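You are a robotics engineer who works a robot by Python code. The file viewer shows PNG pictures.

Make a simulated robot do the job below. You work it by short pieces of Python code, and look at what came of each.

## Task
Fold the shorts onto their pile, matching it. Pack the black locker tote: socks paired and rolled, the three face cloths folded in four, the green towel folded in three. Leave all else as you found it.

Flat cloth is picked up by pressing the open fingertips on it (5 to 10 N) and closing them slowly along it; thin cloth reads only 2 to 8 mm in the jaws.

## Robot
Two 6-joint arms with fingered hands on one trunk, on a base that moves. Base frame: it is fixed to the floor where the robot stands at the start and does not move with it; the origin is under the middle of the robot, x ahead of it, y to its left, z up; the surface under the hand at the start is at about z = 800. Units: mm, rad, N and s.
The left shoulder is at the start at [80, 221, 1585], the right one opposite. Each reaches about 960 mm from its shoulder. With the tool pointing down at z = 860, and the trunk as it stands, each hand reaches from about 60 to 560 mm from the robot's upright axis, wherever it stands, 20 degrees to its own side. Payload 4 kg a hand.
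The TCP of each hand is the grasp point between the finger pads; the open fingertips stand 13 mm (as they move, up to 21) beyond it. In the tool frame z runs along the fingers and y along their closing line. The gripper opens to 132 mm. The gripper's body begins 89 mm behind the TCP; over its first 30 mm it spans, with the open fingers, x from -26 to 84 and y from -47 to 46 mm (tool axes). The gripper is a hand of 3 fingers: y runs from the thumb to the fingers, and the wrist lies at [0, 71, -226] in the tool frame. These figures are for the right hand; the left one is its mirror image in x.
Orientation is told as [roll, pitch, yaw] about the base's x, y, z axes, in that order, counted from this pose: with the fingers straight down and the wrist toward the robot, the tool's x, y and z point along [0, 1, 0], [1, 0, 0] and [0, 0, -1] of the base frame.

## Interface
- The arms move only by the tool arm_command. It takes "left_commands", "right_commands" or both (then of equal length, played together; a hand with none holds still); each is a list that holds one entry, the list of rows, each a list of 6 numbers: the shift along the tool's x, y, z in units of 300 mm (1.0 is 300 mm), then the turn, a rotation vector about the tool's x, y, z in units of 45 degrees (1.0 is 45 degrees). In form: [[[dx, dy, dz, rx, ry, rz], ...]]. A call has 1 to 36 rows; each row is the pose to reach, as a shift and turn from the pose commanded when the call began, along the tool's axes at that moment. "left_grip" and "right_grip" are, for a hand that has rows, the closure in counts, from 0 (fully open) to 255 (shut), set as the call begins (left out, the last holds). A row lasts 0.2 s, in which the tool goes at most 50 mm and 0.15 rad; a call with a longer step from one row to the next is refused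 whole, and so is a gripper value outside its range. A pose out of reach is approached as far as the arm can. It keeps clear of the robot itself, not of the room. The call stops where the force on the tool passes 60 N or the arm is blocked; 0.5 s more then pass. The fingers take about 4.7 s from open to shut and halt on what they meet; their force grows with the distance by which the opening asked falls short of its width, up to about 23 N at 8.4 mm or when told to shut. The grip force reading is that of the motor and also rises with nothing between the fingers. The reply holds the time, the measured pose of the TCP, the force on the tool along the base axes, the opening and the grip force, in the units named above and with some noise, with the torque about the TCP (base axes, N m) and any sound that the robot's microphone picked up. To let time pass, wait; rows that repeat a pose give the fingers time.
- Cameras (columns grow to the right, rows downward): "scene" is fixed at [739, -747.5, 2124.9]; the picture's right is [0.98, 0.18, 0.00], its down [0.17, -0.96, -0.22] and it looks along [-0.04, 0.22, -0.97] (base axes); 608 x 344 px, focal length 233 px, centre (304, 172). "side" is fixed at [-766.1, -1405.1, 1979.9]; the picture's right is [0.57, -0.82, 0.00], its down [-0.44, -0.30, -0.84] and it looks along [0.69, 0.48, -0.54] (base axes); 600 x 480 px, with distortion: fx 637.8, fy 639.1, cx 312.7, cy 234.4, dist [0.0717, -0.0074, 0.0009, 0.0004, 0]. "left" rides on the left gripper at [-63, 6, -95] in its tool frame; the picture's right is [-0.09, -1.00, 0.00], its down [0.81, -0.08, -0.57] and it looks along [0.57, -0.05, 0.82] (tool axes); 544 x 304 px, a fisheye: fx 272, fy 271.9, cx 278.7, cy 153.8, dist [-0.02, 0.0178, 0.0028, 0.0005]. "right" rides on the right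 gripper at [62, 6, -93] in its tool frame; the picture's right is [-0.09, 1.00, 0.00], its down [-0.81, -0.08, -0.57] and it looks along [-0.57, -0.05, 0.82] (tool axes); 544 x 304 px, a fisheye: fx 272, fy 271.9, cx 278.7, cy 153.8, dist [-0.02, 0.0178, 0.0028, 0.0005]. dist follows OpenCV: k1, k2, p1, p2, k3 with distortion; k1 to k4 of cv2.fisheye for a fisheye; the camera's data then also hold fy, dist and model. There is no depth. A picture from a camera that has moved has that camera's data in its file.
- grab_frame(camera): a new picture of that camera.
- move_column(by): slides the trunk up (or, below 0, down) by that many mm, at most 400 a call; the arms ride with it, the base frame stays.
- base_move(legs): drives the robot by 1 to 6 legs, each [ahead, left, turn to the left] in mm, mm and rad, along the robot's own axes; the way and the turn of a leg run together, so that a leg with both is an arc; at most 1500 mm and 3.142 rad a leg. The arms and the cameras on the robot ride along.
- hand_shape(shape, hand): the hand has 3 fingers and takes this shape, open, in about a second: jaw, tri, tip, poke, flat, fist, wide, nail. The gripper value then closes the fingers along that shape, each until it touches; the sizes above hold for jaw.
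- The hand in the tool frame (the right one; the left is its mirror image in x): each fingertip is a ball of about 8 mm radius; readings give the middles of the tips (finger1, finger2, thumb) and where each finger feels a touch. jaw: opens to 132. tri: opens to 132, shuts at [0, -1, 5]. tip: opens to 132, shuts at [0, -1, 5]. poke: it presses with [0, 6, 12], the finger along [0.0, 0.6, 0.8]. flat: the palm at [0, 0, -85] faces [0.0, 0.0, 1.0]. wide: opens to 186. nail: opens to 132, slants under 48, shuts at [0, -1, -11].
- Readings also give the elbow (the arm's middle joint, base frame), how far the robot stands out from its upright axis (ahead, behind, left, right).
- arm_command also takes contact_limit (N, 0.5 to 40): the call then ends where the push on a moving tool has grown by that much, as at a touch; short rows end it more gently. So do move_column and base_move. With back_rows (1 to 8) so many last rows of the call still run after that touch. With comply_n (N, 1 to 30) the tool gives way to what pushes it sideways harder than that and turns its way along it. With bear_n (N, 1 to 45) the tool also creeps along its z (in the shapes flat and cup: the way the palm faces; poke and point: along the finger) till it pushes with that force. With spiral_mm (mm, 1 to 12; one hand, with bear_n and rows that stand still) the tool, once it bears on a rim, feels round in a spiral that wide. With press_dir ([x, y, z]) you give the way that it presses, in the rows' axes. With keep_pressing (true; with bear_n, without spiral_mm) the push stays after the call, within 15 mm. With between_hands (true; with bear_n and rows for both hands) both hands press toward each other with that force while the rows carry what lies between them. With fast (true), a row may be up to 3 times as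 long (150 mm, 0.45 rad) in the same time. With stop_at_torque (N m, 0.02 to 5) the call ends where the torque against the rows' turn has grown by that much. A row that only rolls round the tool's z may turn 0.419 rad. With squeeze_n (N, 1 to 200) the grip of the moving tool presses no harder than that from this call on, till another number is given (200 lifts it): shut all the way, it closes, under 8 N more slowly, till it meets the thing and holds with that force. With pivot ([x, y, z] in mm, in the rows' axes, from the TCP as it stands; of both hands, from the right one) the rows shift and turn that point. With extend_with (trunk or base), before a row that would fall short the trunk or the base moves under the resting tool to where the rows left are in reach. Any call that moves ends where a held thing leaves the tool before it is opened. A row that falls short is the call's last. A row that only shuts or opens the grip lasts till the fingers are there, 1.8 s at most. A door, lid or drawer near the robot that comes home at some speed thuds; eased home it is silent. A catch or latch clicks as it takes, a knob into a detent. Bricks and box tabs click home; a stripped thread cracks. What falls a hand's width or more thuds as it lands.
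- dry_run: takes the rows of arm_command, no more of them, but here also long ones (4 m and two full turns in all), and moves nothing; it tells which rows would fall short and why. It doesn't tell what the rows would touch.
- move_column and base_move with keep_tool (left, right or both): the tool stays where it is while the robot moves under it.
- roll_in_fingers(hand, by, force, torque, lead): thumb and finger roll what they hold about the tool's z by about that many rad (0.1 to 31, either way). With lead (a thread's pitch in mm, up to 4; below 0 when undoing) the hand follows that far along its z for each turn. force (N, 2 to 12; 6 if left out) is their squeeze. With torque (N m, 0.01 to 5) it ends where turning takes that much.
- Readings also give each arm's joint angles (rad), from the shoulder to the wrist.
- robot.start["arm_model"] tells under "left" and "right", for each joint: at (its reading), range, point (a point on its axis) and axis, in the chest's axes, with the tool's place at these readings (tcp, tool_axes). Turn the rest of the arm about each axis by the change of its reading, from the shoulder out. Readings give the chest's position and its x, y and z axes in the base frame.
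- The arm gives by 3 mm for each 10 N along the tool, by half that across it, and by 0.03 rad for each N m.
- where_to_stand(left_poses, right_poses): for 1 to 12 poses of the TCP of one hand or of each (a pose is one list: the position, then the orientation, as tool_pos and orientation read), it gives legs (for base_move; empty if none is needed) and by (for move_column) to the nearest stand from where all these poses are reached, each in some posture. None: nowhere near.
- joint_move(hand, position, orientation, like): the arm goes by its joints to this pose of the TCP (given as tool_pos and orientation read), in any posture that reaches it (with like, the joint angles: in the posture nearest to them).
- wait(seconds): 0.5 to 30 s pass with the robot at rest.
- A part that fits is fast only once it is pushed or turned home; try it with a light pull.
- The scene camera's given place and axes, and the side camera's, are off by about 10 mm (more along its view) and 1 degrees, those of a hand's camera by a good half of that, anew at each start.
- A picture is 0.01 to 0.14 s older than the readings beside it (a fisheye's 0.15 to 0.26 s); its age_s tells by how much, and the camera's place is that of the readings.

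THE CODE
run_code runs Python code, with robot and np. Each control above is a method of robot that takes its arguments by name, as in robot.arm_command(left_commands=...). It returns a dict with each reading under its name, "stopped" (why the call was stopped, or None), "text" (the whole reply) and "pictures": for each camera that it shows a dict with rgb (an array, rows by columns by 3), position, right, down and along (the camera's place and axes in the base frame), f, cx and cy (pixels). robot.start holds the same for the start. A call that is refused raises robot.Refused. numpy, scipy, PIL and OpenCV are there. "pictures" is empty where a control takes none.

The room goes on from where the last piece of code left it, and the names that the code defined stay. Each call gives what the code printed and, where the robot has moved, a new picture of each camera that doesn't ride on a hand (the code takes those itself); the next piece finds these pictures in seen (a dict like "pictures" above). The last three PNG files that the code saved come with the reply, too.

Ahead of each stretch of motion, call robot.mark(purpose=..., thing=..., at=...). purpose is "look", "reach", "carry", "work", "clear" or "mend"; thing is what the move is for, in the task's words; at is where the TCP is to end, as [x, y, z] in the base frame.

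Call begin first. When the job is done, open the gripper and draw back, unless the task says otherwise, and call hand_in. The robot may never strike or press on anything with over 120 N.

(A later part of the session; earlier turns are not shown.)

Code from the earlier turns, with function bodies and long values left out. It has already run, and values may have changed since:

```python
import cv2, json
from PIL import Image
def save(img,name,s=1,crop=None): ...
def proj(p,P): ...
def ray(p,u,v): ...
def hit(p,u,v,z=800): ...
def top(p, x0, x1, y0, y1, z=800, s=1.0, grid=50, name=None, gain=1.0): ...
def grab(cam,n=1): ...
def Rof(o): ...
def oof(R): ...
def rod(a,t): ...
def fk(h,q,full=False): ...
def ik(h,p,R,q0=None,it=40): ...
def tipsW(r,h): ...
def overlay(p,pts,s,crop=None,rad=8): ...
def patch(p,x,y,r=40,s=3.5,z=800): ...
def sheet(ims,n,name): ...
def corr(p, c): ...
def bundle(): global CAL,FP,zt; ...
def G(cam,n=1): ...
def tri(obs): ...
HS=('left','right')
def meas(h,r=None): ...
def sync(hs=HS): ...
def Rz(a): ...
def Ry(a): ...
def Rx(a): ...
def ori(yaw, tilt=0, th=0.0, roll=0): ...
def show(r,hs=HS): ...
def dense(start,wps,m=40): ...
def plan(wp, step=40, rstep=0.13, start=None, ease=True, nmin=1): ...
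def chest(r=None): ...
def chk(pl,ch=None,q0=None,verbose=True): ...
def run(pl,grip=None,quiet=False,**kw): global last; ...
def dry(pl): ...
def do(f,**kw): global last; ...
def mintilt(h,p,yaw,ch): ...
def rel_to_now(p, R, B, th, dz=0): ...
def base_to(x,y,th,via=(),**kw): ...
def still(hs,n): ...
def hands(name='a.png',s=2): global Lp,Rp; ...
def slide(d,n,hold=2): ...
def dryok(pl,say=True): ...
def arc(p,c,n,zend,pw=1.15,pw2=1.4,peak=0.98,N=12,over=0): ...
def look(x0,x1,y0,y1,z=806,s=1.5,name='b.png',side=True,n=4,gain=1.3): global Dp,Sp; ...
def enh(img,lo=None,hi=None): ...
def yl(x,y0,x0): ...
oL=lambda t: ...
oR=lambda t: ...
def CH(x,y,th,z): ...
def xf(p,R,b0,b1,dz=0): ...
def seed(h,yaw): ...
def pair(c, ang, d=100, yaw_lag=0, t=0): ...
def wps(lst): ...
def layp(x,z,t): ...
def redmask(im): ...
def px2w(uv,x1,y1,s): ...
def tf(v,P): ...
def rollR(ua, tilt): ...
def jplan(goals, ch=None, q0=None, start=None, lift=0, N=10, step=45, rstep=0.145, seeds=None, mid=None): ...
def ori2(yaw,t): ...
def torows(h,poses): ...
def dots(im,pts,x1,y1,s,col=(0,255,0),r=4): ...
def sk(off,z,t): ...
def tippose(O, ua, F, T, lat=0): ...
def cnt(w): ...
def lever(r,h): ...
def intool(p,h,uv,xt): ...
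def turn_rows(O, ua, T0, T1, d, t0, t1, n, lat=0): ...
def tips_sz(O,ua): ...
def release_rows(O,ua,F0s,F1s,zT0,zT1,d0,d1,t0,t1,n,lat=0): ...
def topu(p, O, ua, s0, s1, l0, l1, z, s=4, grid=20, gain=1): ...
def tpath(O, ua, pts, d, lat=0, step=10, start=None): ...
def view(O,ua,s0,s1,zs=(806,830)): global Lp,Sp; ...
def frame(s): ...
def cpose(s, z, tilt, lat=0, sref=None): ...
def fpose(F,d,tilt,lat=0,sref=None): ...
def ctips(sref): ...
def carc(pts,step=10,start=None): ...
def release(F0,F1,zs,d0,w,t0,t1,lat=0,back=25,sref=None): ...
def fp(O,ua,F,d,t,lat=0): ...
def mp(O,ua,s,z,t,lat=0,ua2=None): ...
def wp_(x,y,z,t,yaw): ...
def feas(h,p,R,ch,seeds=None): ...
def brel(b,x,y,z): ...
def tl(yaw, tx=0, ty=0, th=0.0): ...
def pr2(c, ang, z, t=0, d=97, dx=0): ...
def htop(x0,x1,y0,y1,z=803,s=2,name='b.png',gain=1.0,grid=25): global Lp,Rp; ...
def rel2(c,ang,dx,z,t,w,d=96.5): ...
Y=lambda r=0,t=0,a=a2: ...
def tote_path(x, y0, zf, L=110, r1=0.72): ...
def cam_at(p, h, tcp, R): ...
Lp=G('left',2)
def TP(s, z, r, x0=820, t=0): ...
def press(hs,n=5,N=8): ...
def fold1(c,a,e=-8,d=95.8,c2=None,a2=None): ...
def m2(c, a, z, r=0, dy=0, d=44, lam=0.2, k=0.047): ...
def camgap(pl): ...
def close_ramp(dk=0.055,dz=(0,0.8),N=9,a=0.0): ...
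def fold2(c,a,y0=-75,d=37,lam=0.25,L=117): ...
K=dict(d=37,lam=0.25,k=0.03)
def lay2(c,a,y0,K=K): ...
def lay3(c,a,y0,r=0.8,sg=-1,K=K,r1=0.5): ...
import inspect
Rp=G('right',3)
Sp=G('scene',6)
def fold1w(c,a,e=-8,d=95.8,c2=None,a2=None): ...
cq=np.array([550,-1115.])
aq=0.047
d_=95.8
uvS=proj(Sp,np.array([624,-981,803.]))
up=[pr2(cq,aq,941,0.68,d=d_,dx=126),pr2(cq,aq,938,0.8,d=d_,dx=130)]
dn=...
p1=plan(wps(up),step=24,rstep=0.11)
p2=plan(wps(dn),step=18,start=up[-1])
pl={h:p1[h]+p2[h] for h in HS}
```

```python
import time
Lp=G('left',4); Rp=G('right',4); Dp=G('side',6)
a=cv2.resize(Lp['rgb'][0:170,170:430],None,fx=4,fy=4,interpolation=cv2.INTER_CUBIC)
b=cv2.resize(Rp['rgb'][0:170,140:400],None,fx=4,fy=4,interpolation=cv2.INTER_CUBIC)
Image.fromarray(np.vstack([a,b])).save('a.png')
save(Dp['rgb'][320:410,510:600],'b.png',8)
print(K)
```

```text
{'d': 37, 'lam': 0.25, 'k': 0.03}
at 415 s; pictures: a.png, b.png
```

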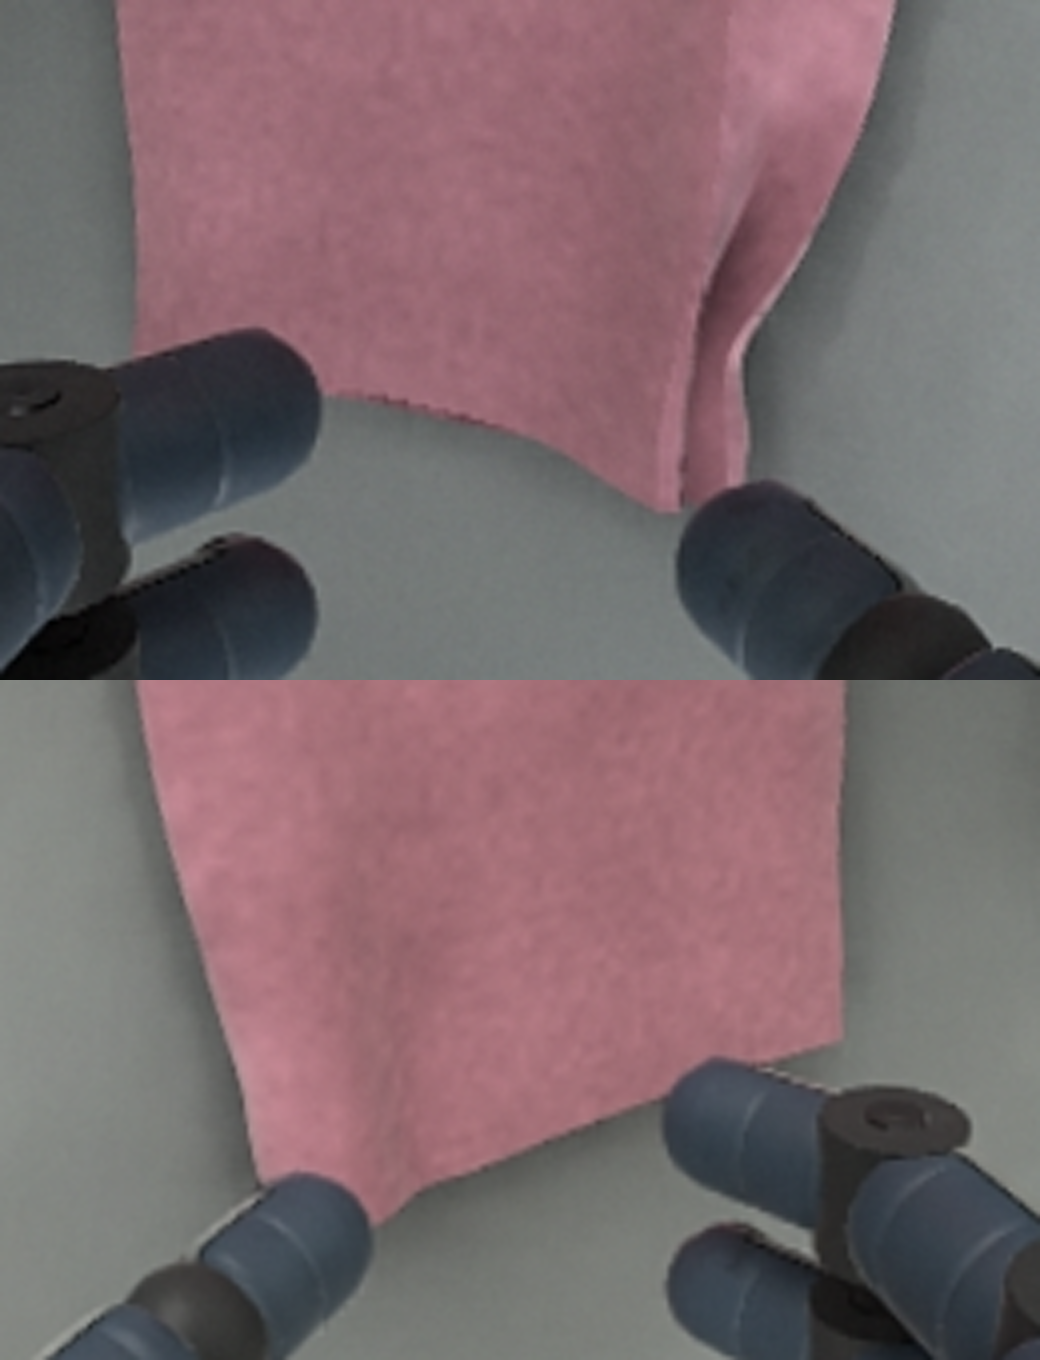

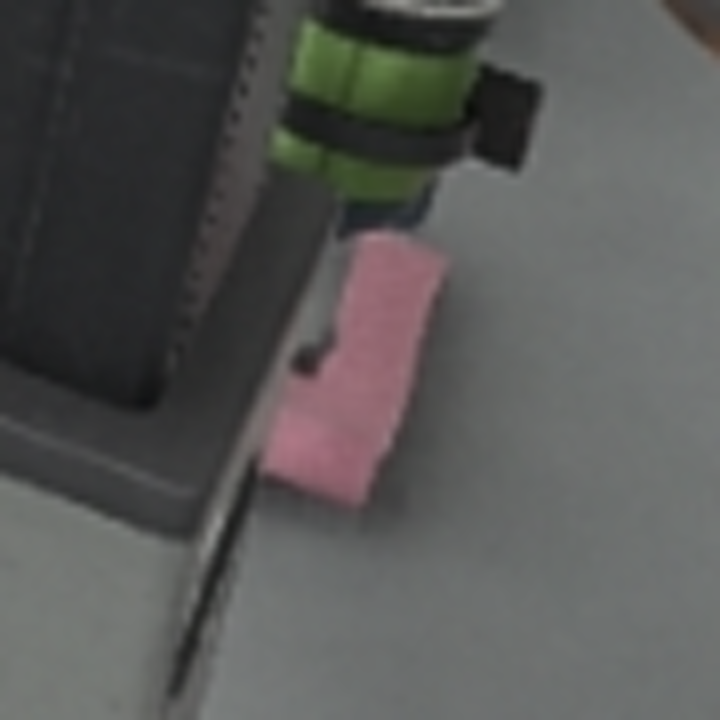

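```python
c2=np.array([582,-1113.]); a2=0.047
mid={'left':(np.array([512,-1113+70,885.]),ori(0.85,0.38,a2)),'right':(np.array([612,-1113-80,885.]),ori(-0.85,0.12,a2))}
pl=plan(wps([mid,m2(c2,a2,862,d=58,lam=.235,k=.054)]),step=30); chk(pl); print(camgap(pl))
robot.mark(purpose='reach',thing='pink face cloth',at=[582,-1113,819])
if dryok(pl):
    run(pl,grip={h:cnt(36) for h in HS}); hands('a.png',2); htop(480,700,-1280,-950,z=807,s=2.2)
```

```text
left n 15 maxerr [0.01 0.  ] bad [] margins [0.86 0.52 0.54 2.37 0.34 0.65] maxdq 0.18 wrist xmax 508.0 elbow zmin 1185.0 min|q5| 0.75
right n 15 maxerr [0. 0.] bad [] margins [1.2  0.67 0.6  2.18 0.26 0.98] maxdq 0.13 wrist xmax 695.0 elbow zmin 1158.0 min|q5| 1.37
arms apart min 166 at 12
[26. 26. 32. 43. 45. 44. 46. 48. 42. 30. 23. 27. 33. 44. 46.]
t 418.8 stopped None base [298.3, -1129.7, 0.048] chest z 1534.8
  left [524.0, -1114.8, 860.6] [-0.237, -0.051, 1.614] F [-0.8, 0.2, -1.3] w 37.3 gf 0.0 tips [[-12.5, 25.8, 5.1], [12.2, 26.5, 4.5], [-0.3, -27.9, 3.8]]
  right [640.3, -1110.1, 860.7] [-0.234, -0.056, -1.525] F [1.2, 0.1, 0.9] w 37.7 gf 0.1 tips [[12.1, 26.1, 5.6], [-13.0, 27.0, 5.2], [0.1, -28.2, 3.7]]
   left joints allow a turn about the tool's z of [2.094, -0.175]
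   right joints allow a turn about the tool's z of [0.698, -1.047]
at 419 s; pictures: scene, side, a.png, b.png
```

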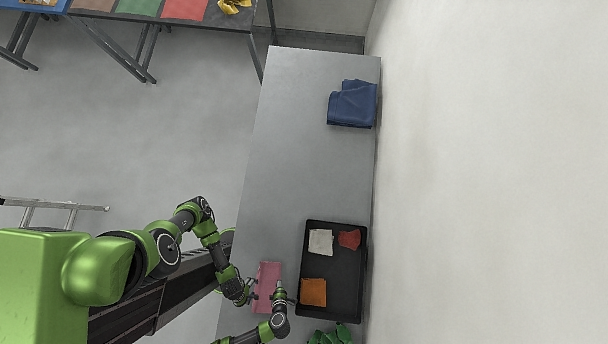

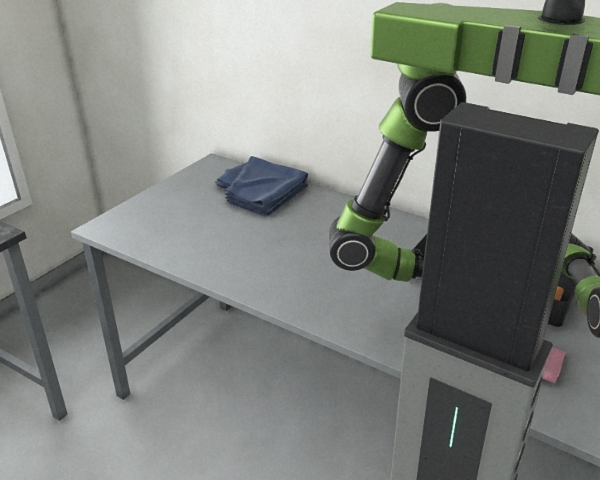

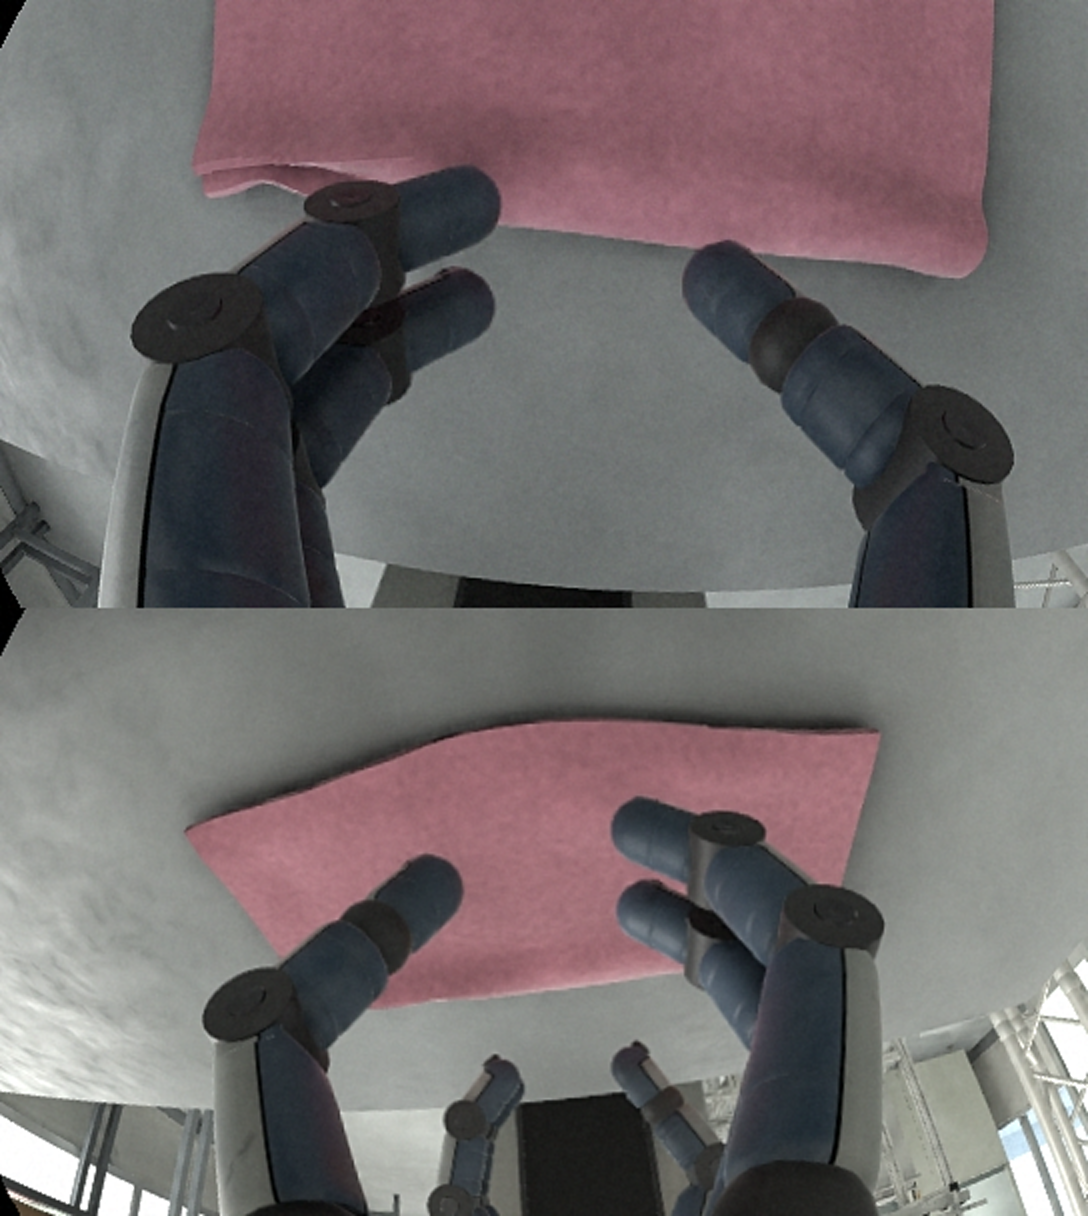

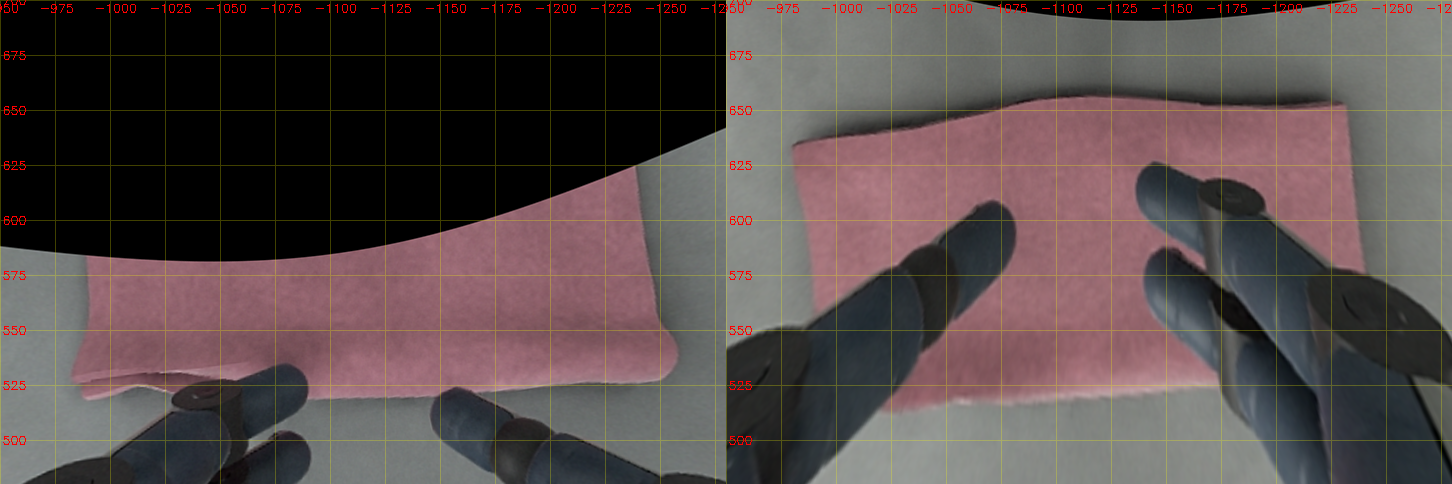

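```python
c2=np.array([582.5,-1114.]); a2=0.062
pl=plan(wps([m2(c2,a2,840,d=45,lam=.235,k=.054),m2(c2,a2,826,d=39,lam=.235,k=.054)]),step=14); chk(pl); print(camgap(pl))
if dryok(pl) and camgap(pl).min()>=6:
    run(pl); o=press(HS); hands('a.png',2)
```

```text
left n 4 maxerr [0. 0.] bad [] margins [0.87 0.68 0.72 2.53 1.27 0.67] maxdq 0.05 wrist xmax 488.0 elbow zmin 1177.0 min|q5| 0.68
right n 4 maxerr [0. 0.] bad [] margins [1.37 1.1  1.08 2.16 0.65 0.99] maxdq 0.03 wrist xmax 692.0 elbow zmin 1159.0 min|q5| 1.28
arms apart min 130 at 3
[39. 25. 13.  9.]
t 420.8 stopped None base [298.3, -1129.7, 0.048] chest z 1534.8
  left [543.2, -1114.9, 824.7] [-0.236, -0.051, 1.628] F [-0.8, -0.2, -0.6] w 37.3 gf 0.0 tips [[-12.5, 25.8, 5.1], [12.2, 26.5, 4.5], [-0.3, -27.9, 3.8]]
  right [621.5, -1112.0, 824.4] [-0.237, -0.058, -1.513] F [1.7, -0.5, 0.8] w 37.7 gf 0.0 tips [[12.1, 26.1, 5.6], [-13.0, 27.0, 5.2], [0.1, -28.2, 3.7]]
   left joints allow a turn about the tool's z of [1.745, -0.175]
   right joints allow a turn about the tool's z of [0.698, -1.396]
left at [543.8, -1115.4, 820.0] dF [-1.9  0.1  9.2] lever tool x,y 4 -4
right at [619.8, -1112.3, 820.2] dF [0.2 1.4 4.7] lever tool x,y 18 14
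at 422 s; pictures: scene, side, a.png
```

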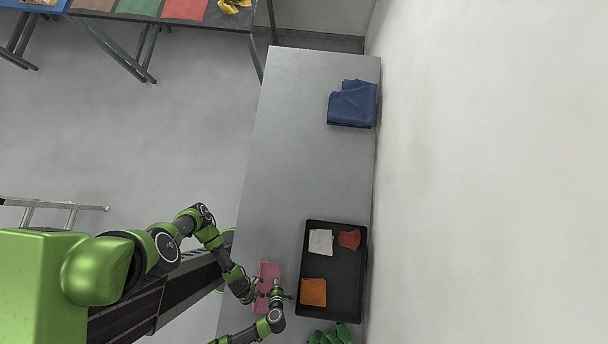

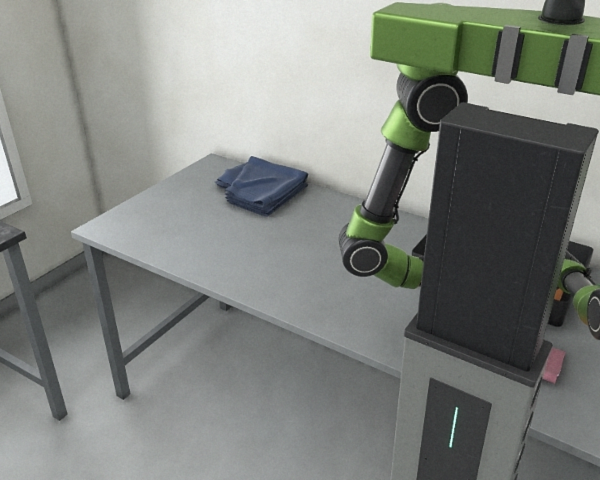

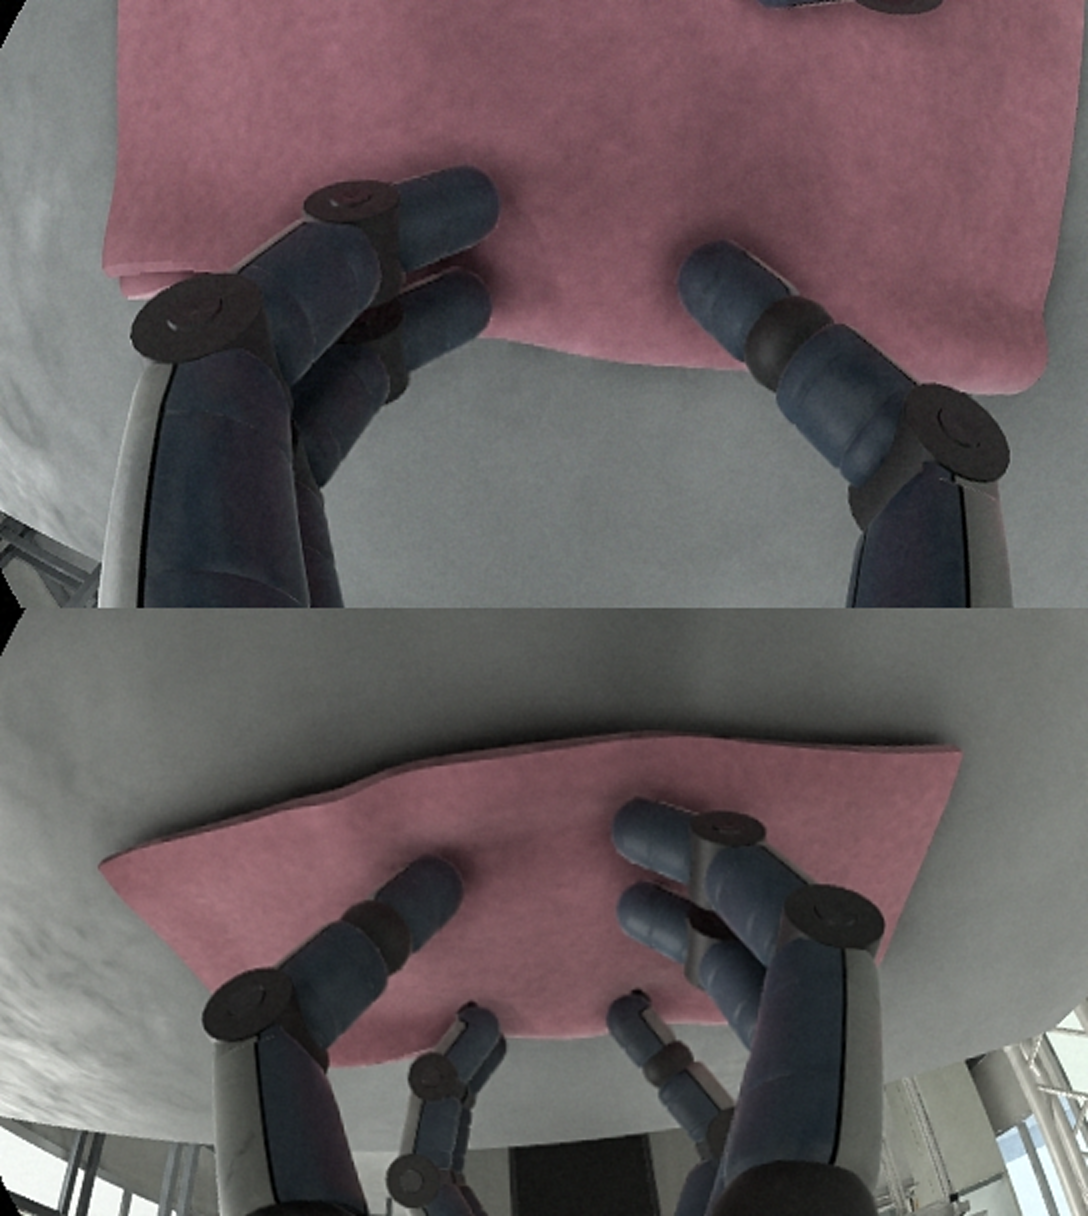

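```python
close_ramp(a=a2); hands('a.png',2)
```

```text
t 424.4 stopped None base [298.3, -1129.7, 0.048] chest z 1534.8
  left [545.2, -1115.7, 819.7] [-0.243, -0.103, 1.632] F [0.7, 0.3, 7.0] w 4.0 gf 22.7 tips [[-11.6, 6.9, 6.2], [12.1, 12.9, 4.8], [0.3, -10.8, 4.5]]
  right [619.8, -1112.4, 819.5] [-0.236, -0.11, -1.51] F [-0.3, -0.2, 9.1] w 2.8 gf 16.9 tips [[11.9, 14.7, 4.2], [-11.9, 11.4, 5.9], [-0.3, -8.8, 3.2]]
   left joints allow a turn about the tool's z of [1.396, -0.349]
   right joints allow a turn about the tool's z of [0.698, -1.571]
at 425 s; pictures: scene, side, a.png
```

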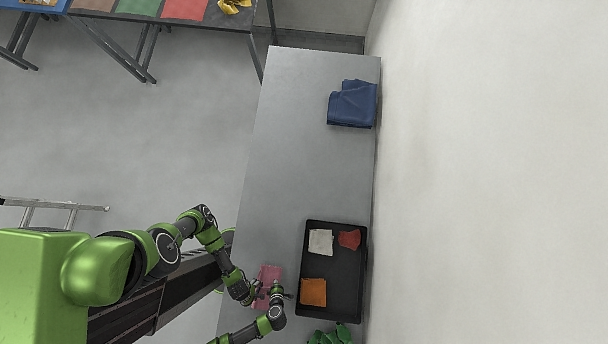

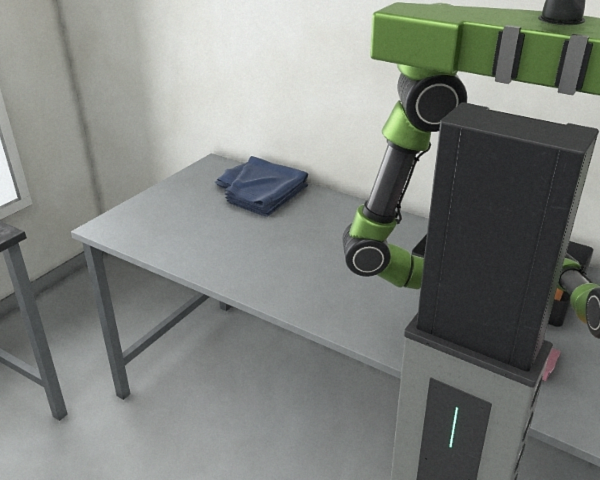

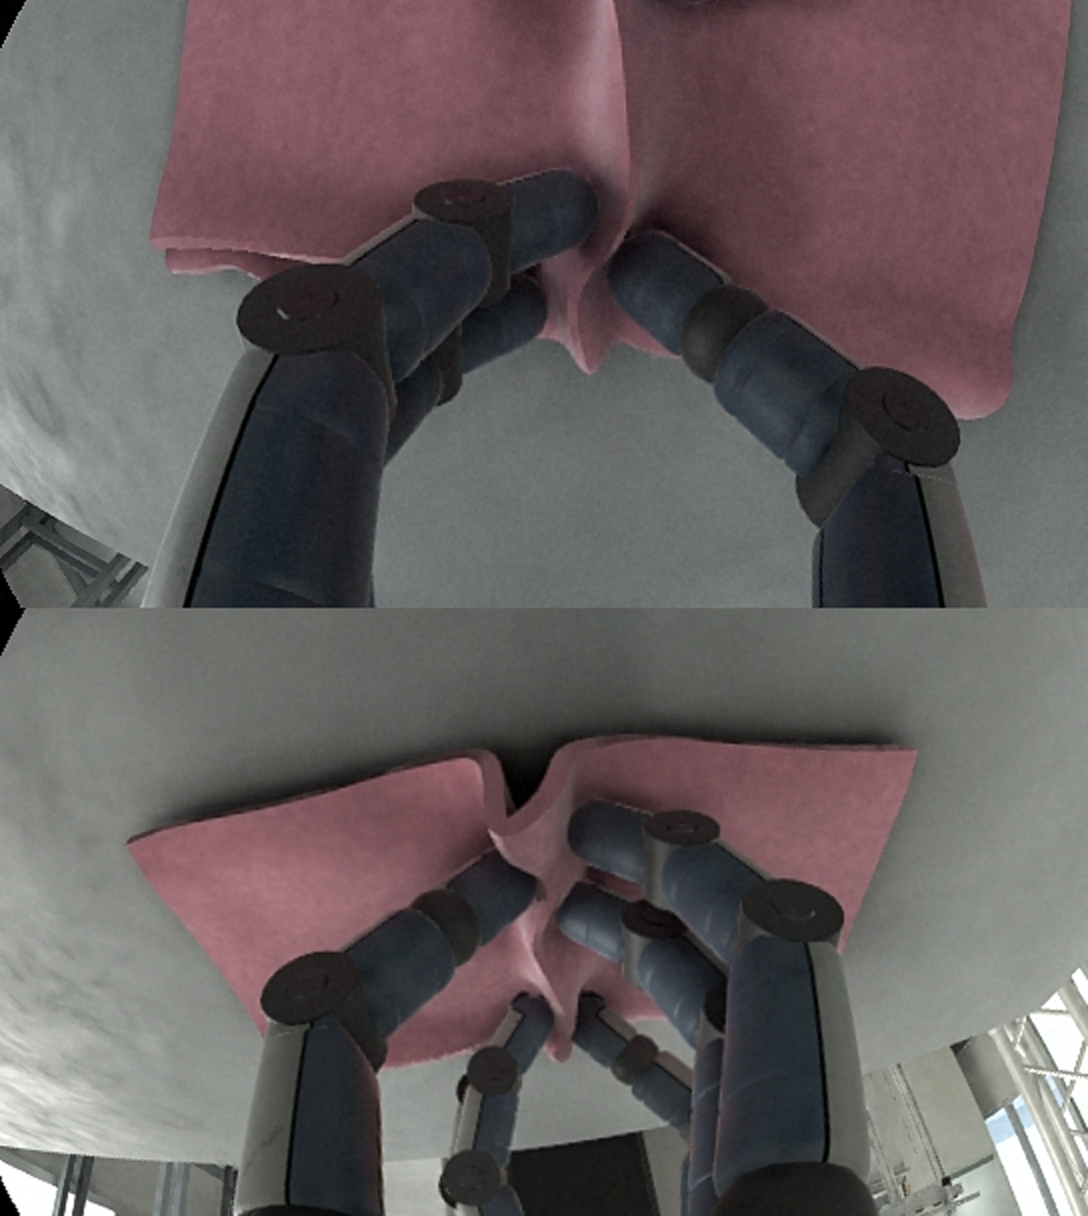

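```python
Rp=G('right',6)
a=Rp['rgb'][40:150,200:330].astype(float)/255
save((255*np.clip(a*1.8,0,1)**0.6).astype(np.uint8),'a.png',8)
```

```text
at 425 s; pictures: a.png
```

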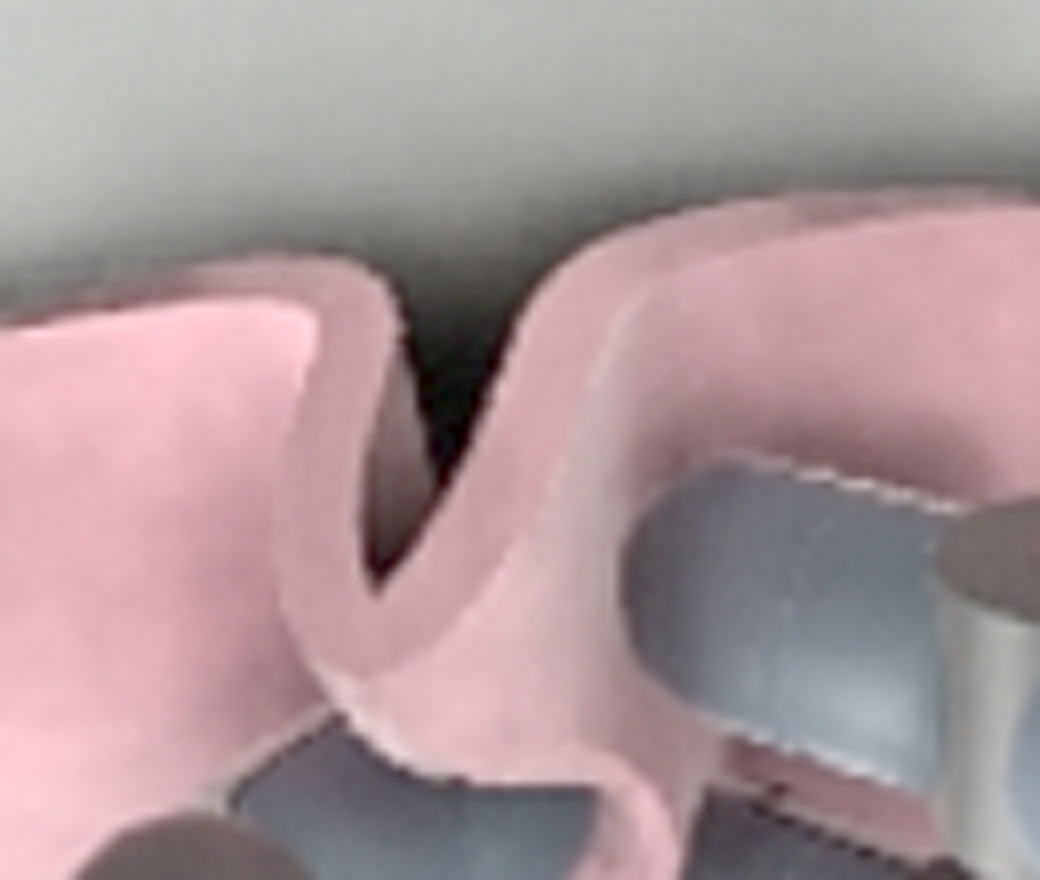

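```python
robot.mark(purpose='work',thing='pink face cloth',at=[582,-1160,826])
up=[m2(c2,a2,845,0.1,dy=6,d=37.3,lam=.245,k=.07),m2(c2,a2,895,0.42,dy=55,**K),m2(c2,a2,930,0.72,dy=112,**K),m2(c2,a2,934,0.82,dy=130,**K)]
pl=plan(wps(up),step=24,rstep=0.11); chk(pl); print(camgap(pl))
if dryok(pl) and camgap(pl).min()>=5:
    run(pl); hands('a.png',2)
```

```text
left n 10 maxerr [0.01 0.  ] bad [] margins [0.82 0.76 0.59 2.63 0.42 0.52] maxdq 0.11 wrist xmax 490.0 elbow zmin 1172.0 min|q5| 0.75
right n 10 maxerr [0.01 0.  ] bad [] margins [1.37 1.05 1.04 1.29 0.66 1.04] maxdq 0.11 wrist xmax 681.0 elbow zmin 1158.0 min|q5| 1.28
arms apart min 127 at 0
[5. 7. 8. 8. 8. 8. 8. 8. 8. 8.]
t 427.8 stopped None base [298.3, -1129.7, 0.048] chest z 1534.8
  left [537.3, -984.7, 932.6] [-0.255, -0.846, 1.637] F [2.2, -1.7, -2.7] w 3.2 gf 23.4 tips [[-11.6, 6.9, 6.2], [12.2, 9.9, 4.2], [0.4, -8.6, 2.0]]
  right [612.3, -981.5, 933.2] [-0.25, 0.787, -1.51] F [-1.0, -1.5, 0.5] w 3.1 gf 22.7 tips [[12.4, 10.2, 3.9], [-12.6, 7.9, 4.8], [0.8, -5.9, 3.1]]
   left joints allow a turn about the tool's z of [0.698, -0.349]
   right joints allow a turn about the tool's z of [1.047, -1.396]
at 428 s; pictures: scene, side, a.png
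```

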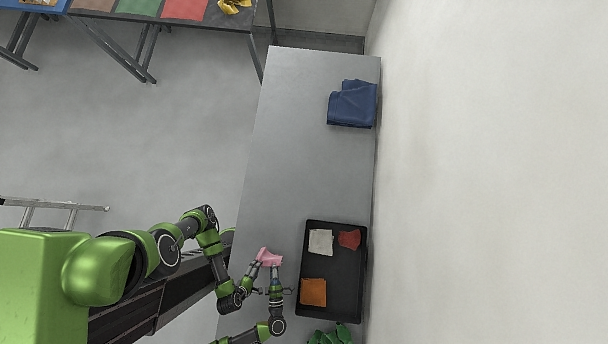

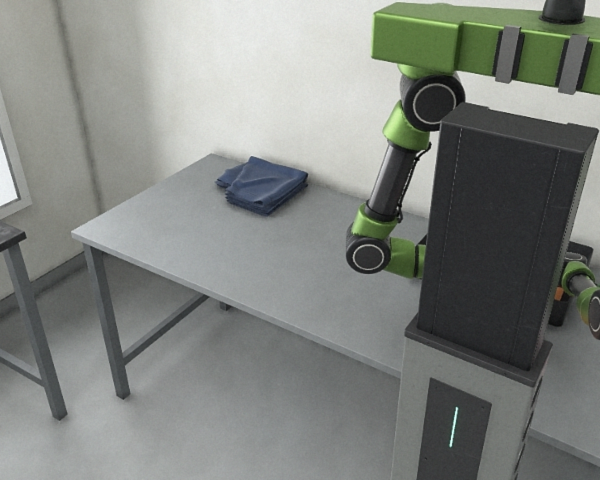

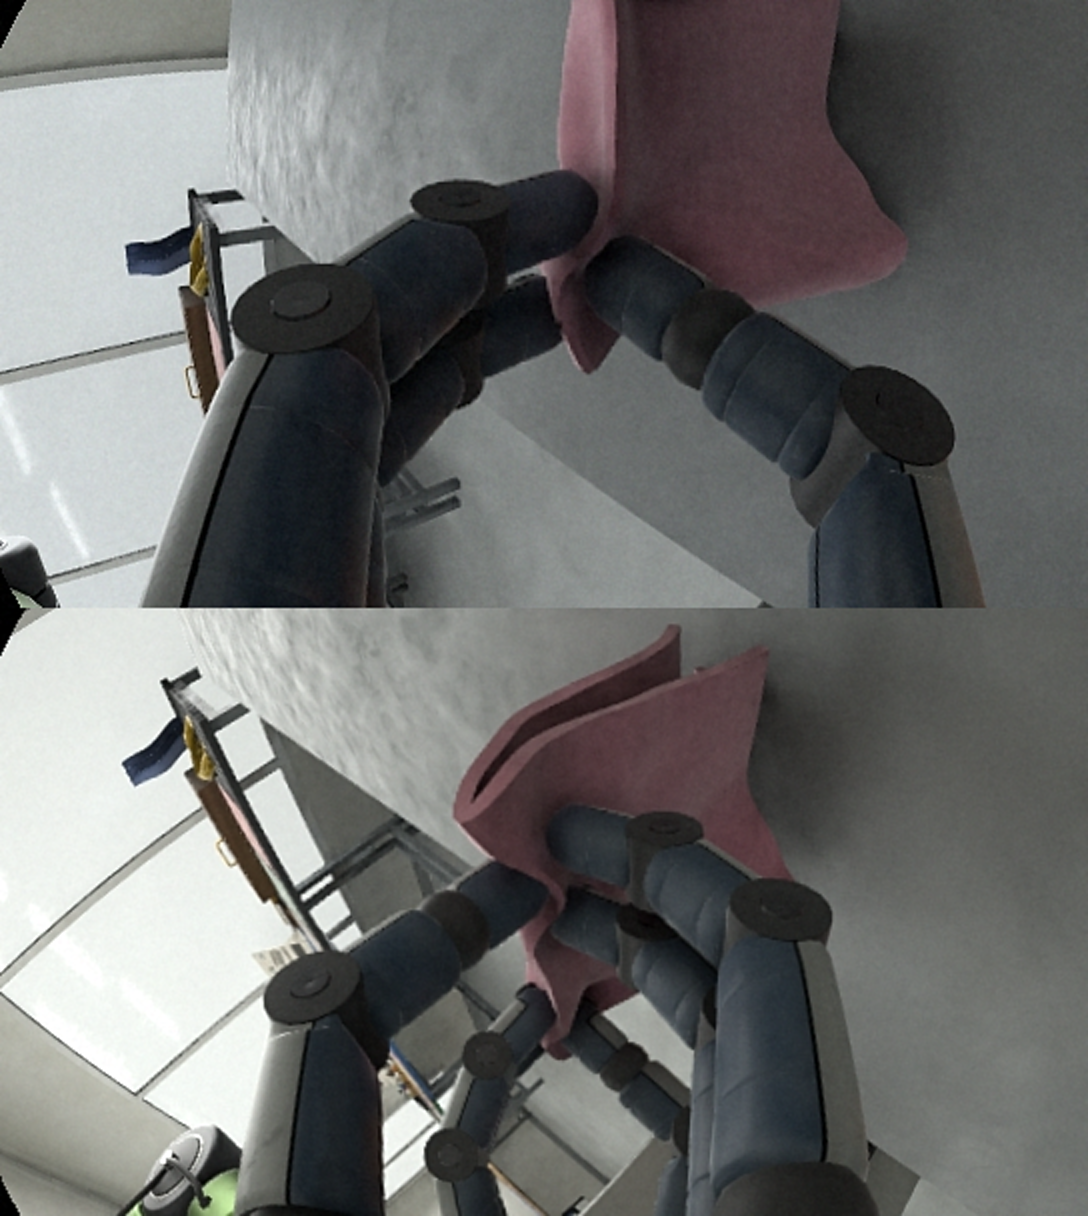

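```python
Rp=G('right',6); Lp=G('left',6); Sp=G('scene',6)
a=Rp['rgb'][0:150,210:420].astype(float)/255
save((255*np.clip(a*1.8,0,1)**0.6).astype(np.uint8),'a.png',6)
save(Sp['rgb'][235:285,245:300],'b.png',14)
for uv in ((383,21),(338,9),(349,30)):
    print(uv,[hit(Rp,*uv,z).round() for z in (805,815)])
print(hit(Lp,450,120,805).round(),hit(Lp,450,120,820).round())
```

```text
(383, 21) [array([ 631., -971.,  805.]), array([ 635., -975.,  815.])]
(338, 9) [array([ 628., -931.,  805.]), array([ 632., -938.,  815.])]
(349, 30) [array([ 612., -944.,  805.]), array([ 618., -949.,  815.])]
[  545. -1015.   805.] [  547. -1017.   820.]
at 428 s; pictures: a.png, b.png
```

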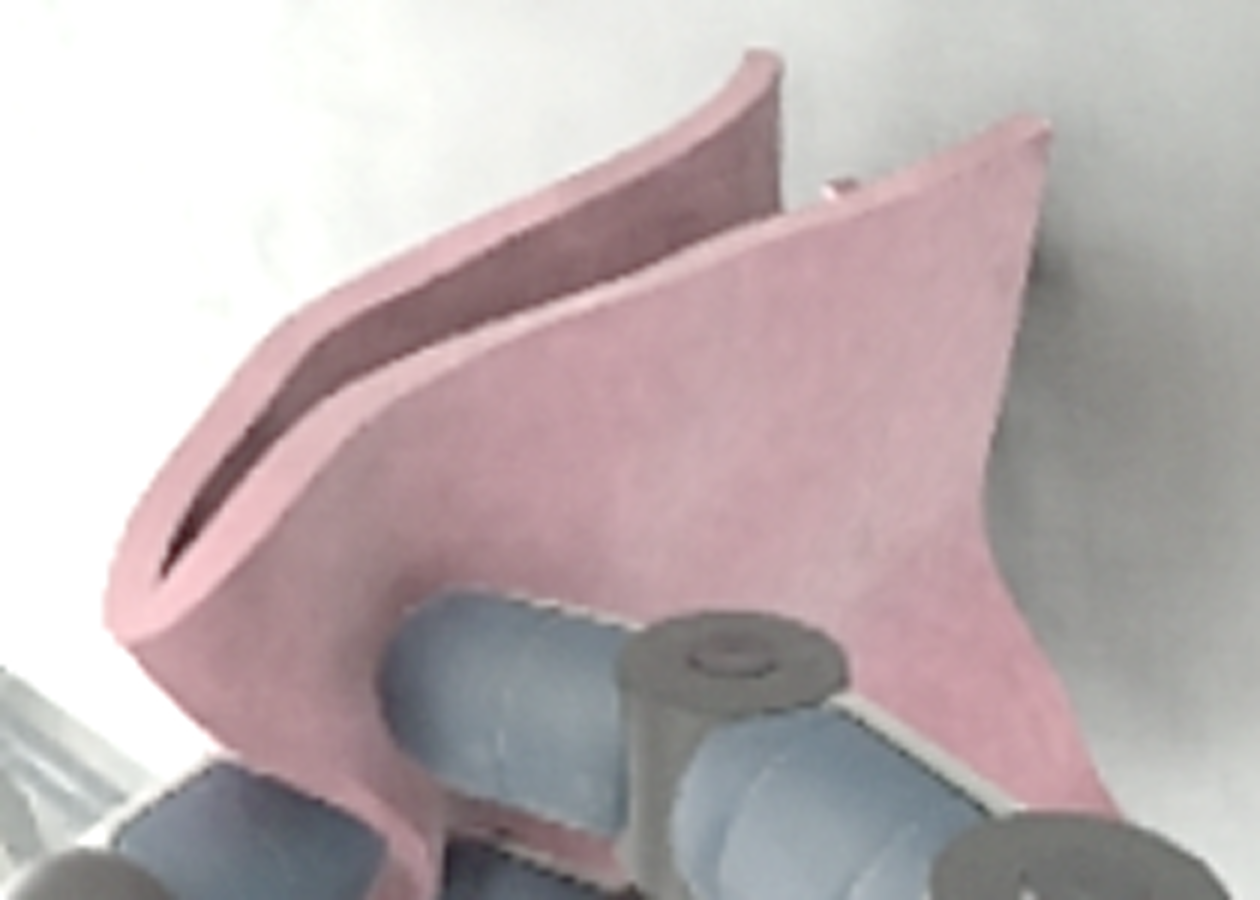

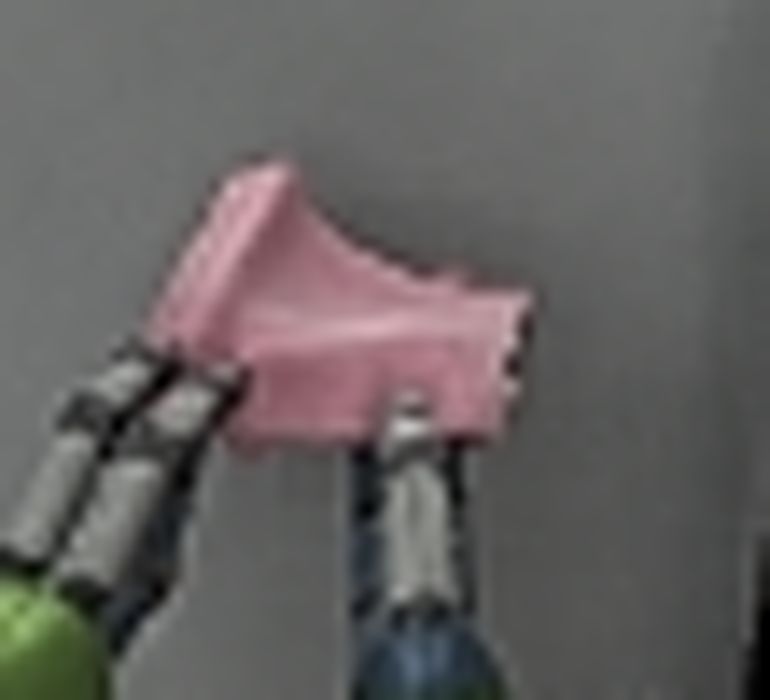

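```python
W=[m2(c2,a2,926,0.84,dy=118,**K),m2(c2,a2,918,0.84,dy=80,**K),m2(c2,a2,897,0.82,dy=26,**K),m2(c2,a2,866,0.66,dy=-18,**K),m2(c2,a2,831,0.5,dy=-54,**K),m2(c2,a2,826,0.5,dy=-62,**K)]
pl=plan(wps(W),step=18,rstep=0.1); chk(pl); print(camgap(pl))
if dryok(pl) and camgap(pl).min()>=5:
    run(pl); hands('a.png',2); look(480,720,-1260,-980,z=812,s=2.5,side=False)
```

```text
left n 14 maxerr [0. 0.] bad [] margins [0.64 0.8  0.67 2.62 0.4  0.3 ] maxdq 0.09 wrist xmax 497.0 elbow zmin 1158.0 min|q5| 1.13
right n 14 maxerr [0. 0.] bad [] margins [1.44 1.06 1.21 1.28 0.38 1.53] maxdq 0.06 wrist xmax 689.0 elbow zmin 1158.0 min|q5| 1.34
arms apart min 110 at 7
[8. 8. 8. 8. 8. 8. 8. 8. 8. 8. 8. 8. 8. 8.]
t 431.8 stopped None base [298.3, -1129.7, 0.048] chest z 1534.9
  left [548.9, -1177.3, 824.4] [-0.253, -0.531, 1.637] F [1.4, 0.5, -0.2] w 3.2 gf 23.2 tips [[-11.6, 6.9, 6.2], [12.2, 9.9, 4.2], [0.4, -8.6, 2.0]]
  right [623.6, -1174.3, 825.7] [-0.25, 0.471, -1.51] F [-1.0, -0.7, 1.4] w 3.0 gf 23.3 tips [[11.9, 11.4, 3.9], [-12.6, 7.9, 4.8], [0.8, -5.9, 3.1]]
   left joints allow a turn about the tool's z of [0.873, -0.175]
   right joints allow a turn about the tool's z of [1.396, -0.873]
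at 432 s; pictures: scene, side, a.png, b.png
```

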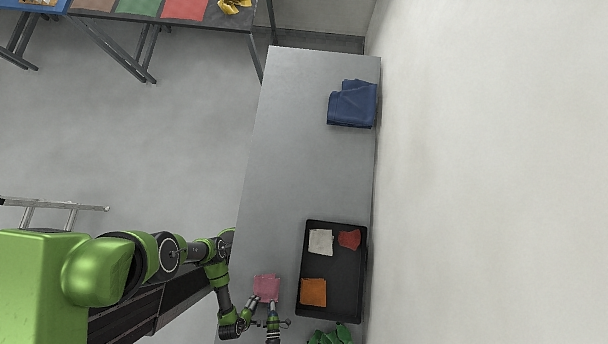

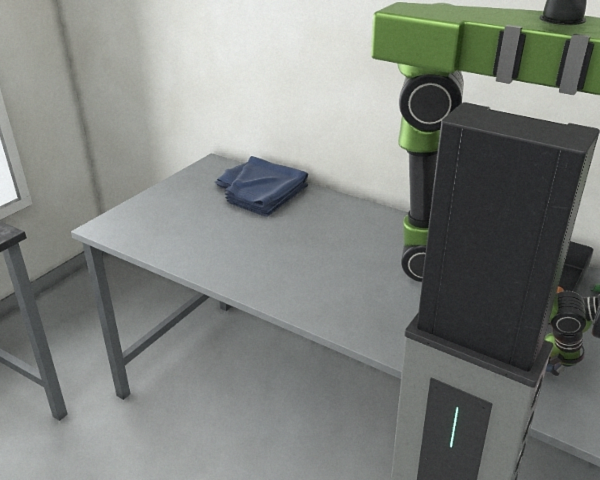

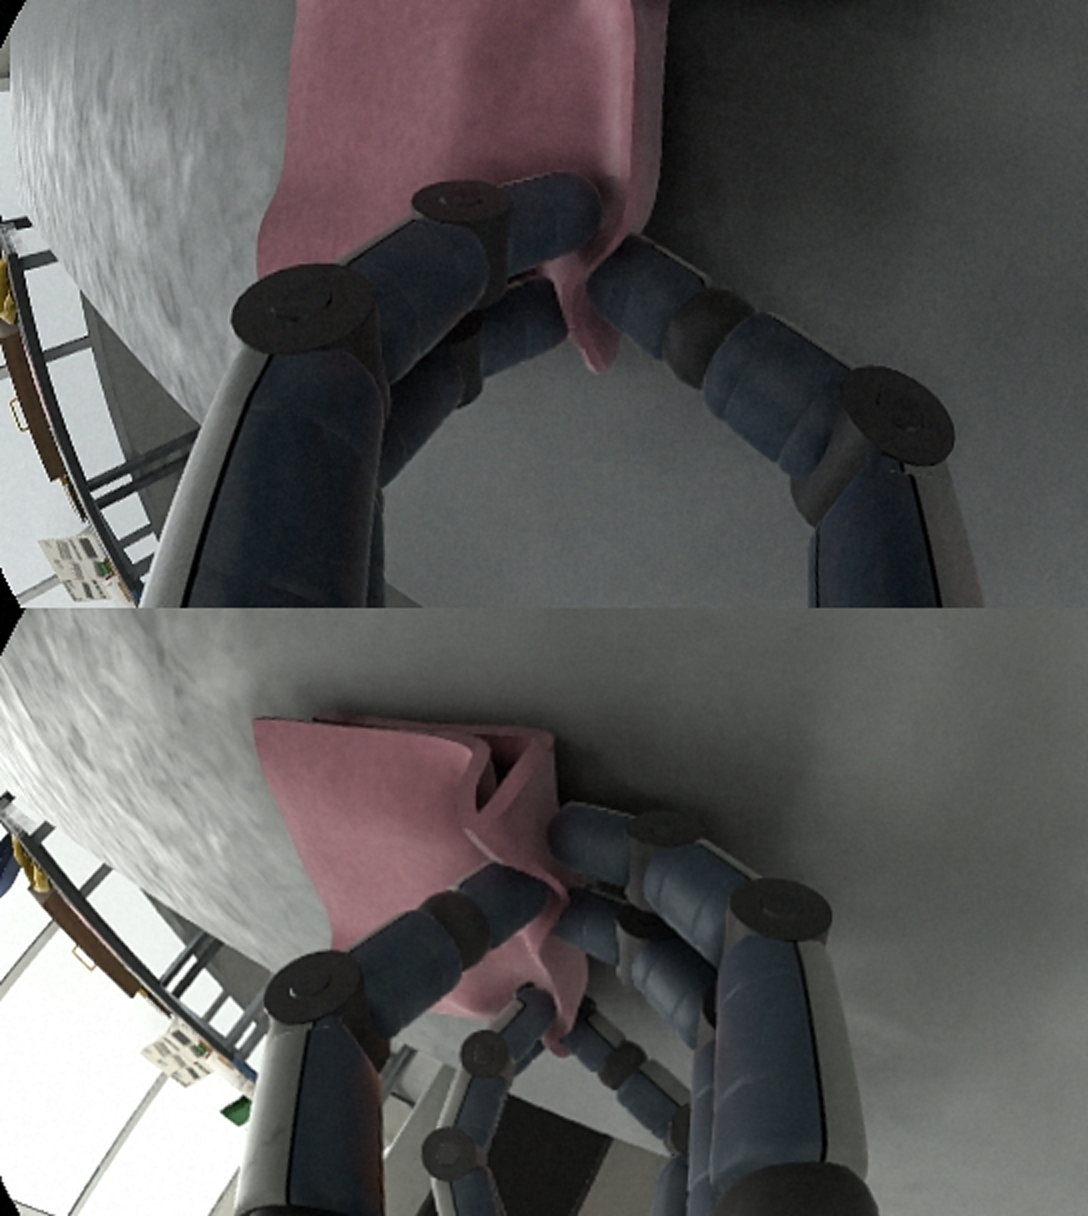

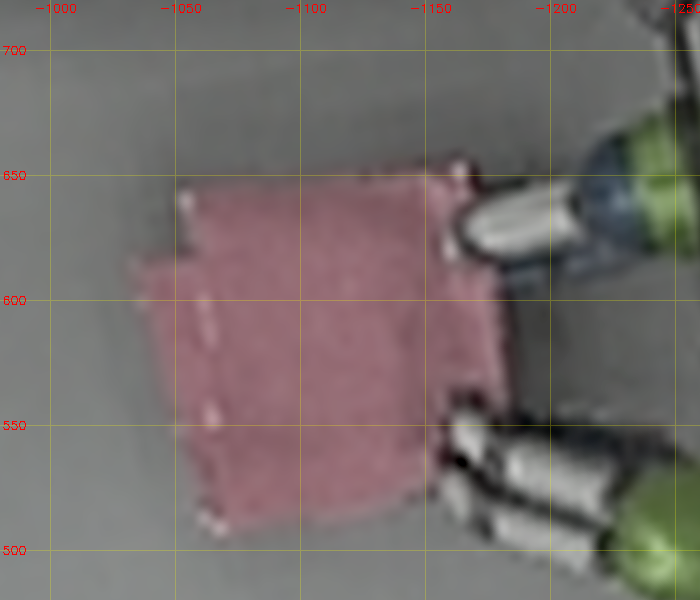

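```python
robot.mark(purpose='clear',thing='pink face cloth',at=[586,-1176,885])
rows=[m2(c2,a2,826+0.7*i,0.5-0.006*i,dy=-62,**K) for i in range(1,8)]
p2=plan(wps([m2(c2,a2,848,0.36,dy=-70,d=42,lam=.25,k=.03),m2(c2,a2,886,0.15,dy=-48,d=62,lam=.25,k=.03)]),step=16,start=rows[-1],ease=False)
pl=wps(rows); pl={h:pl[h]+p2[h] for h in HS}; chk(pl); print(camgap(pl))
if dryok(pl):
    run(pl,grip={h:cnt(32) for h in HS}); hands('a.png',2); htop(480,690,-1230,-1000,z=812,s=3); look(480,720,-1260,-980,z=812,s=2.5,side=False,name='c.png')
```

```text
left n 12 maxerr [0.01 0.  ] bad [] margins [0.65 0.83 0.72 2.73 0.88 0.3 ] maxdq 0.1 wrist xmax 497.0 elbow zmin 1158.0 min|q5| 0.96
right n 12 maxerr [0.01 0.  ] bad [] margins [1.63 1.03 0.98 1.73 0.4  1.18] maxdq 0.1 wrist xmax 709.0 elbow zmin 1158.0 min|q5| 1.55
arms apart min 117 at 0
[ 8.  8.  8.  8.  8.  8.  8. 13. 23. 34. 45. 57.]
t 434.8 stopped None base [298.3, -1129.7, 0.048] chest z 1534.8
  left [522.5, -1164.8, 884.5] [-0.246, -0.178, 1.635] F [-0.1, -0.6, -1.7] w 33.4 gf 0.1 tips [[-12.5, 24.6, 5.0], [11.6, 24.6, 4.8], [-0.2, -24.1, 4.1]]
  right [647.9, -1157.7, 885.6] [-0.251, 0.119, -1.508] F [0.8, 0.4, 1.0] w 33.4 gf 0.0 tips [[12.1, 25.5, 4.7], [-11.7, 24.2, 4.9], [-0.1, -25.5, 4.8]]
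   left joints allow a turn about the tool's z of [1.571, -0.175]
   right joints allow a turn about the tool's z of [1.047, -0.698]
at 435 s; pictures: scene, side, a.png, b.png, c.png
```

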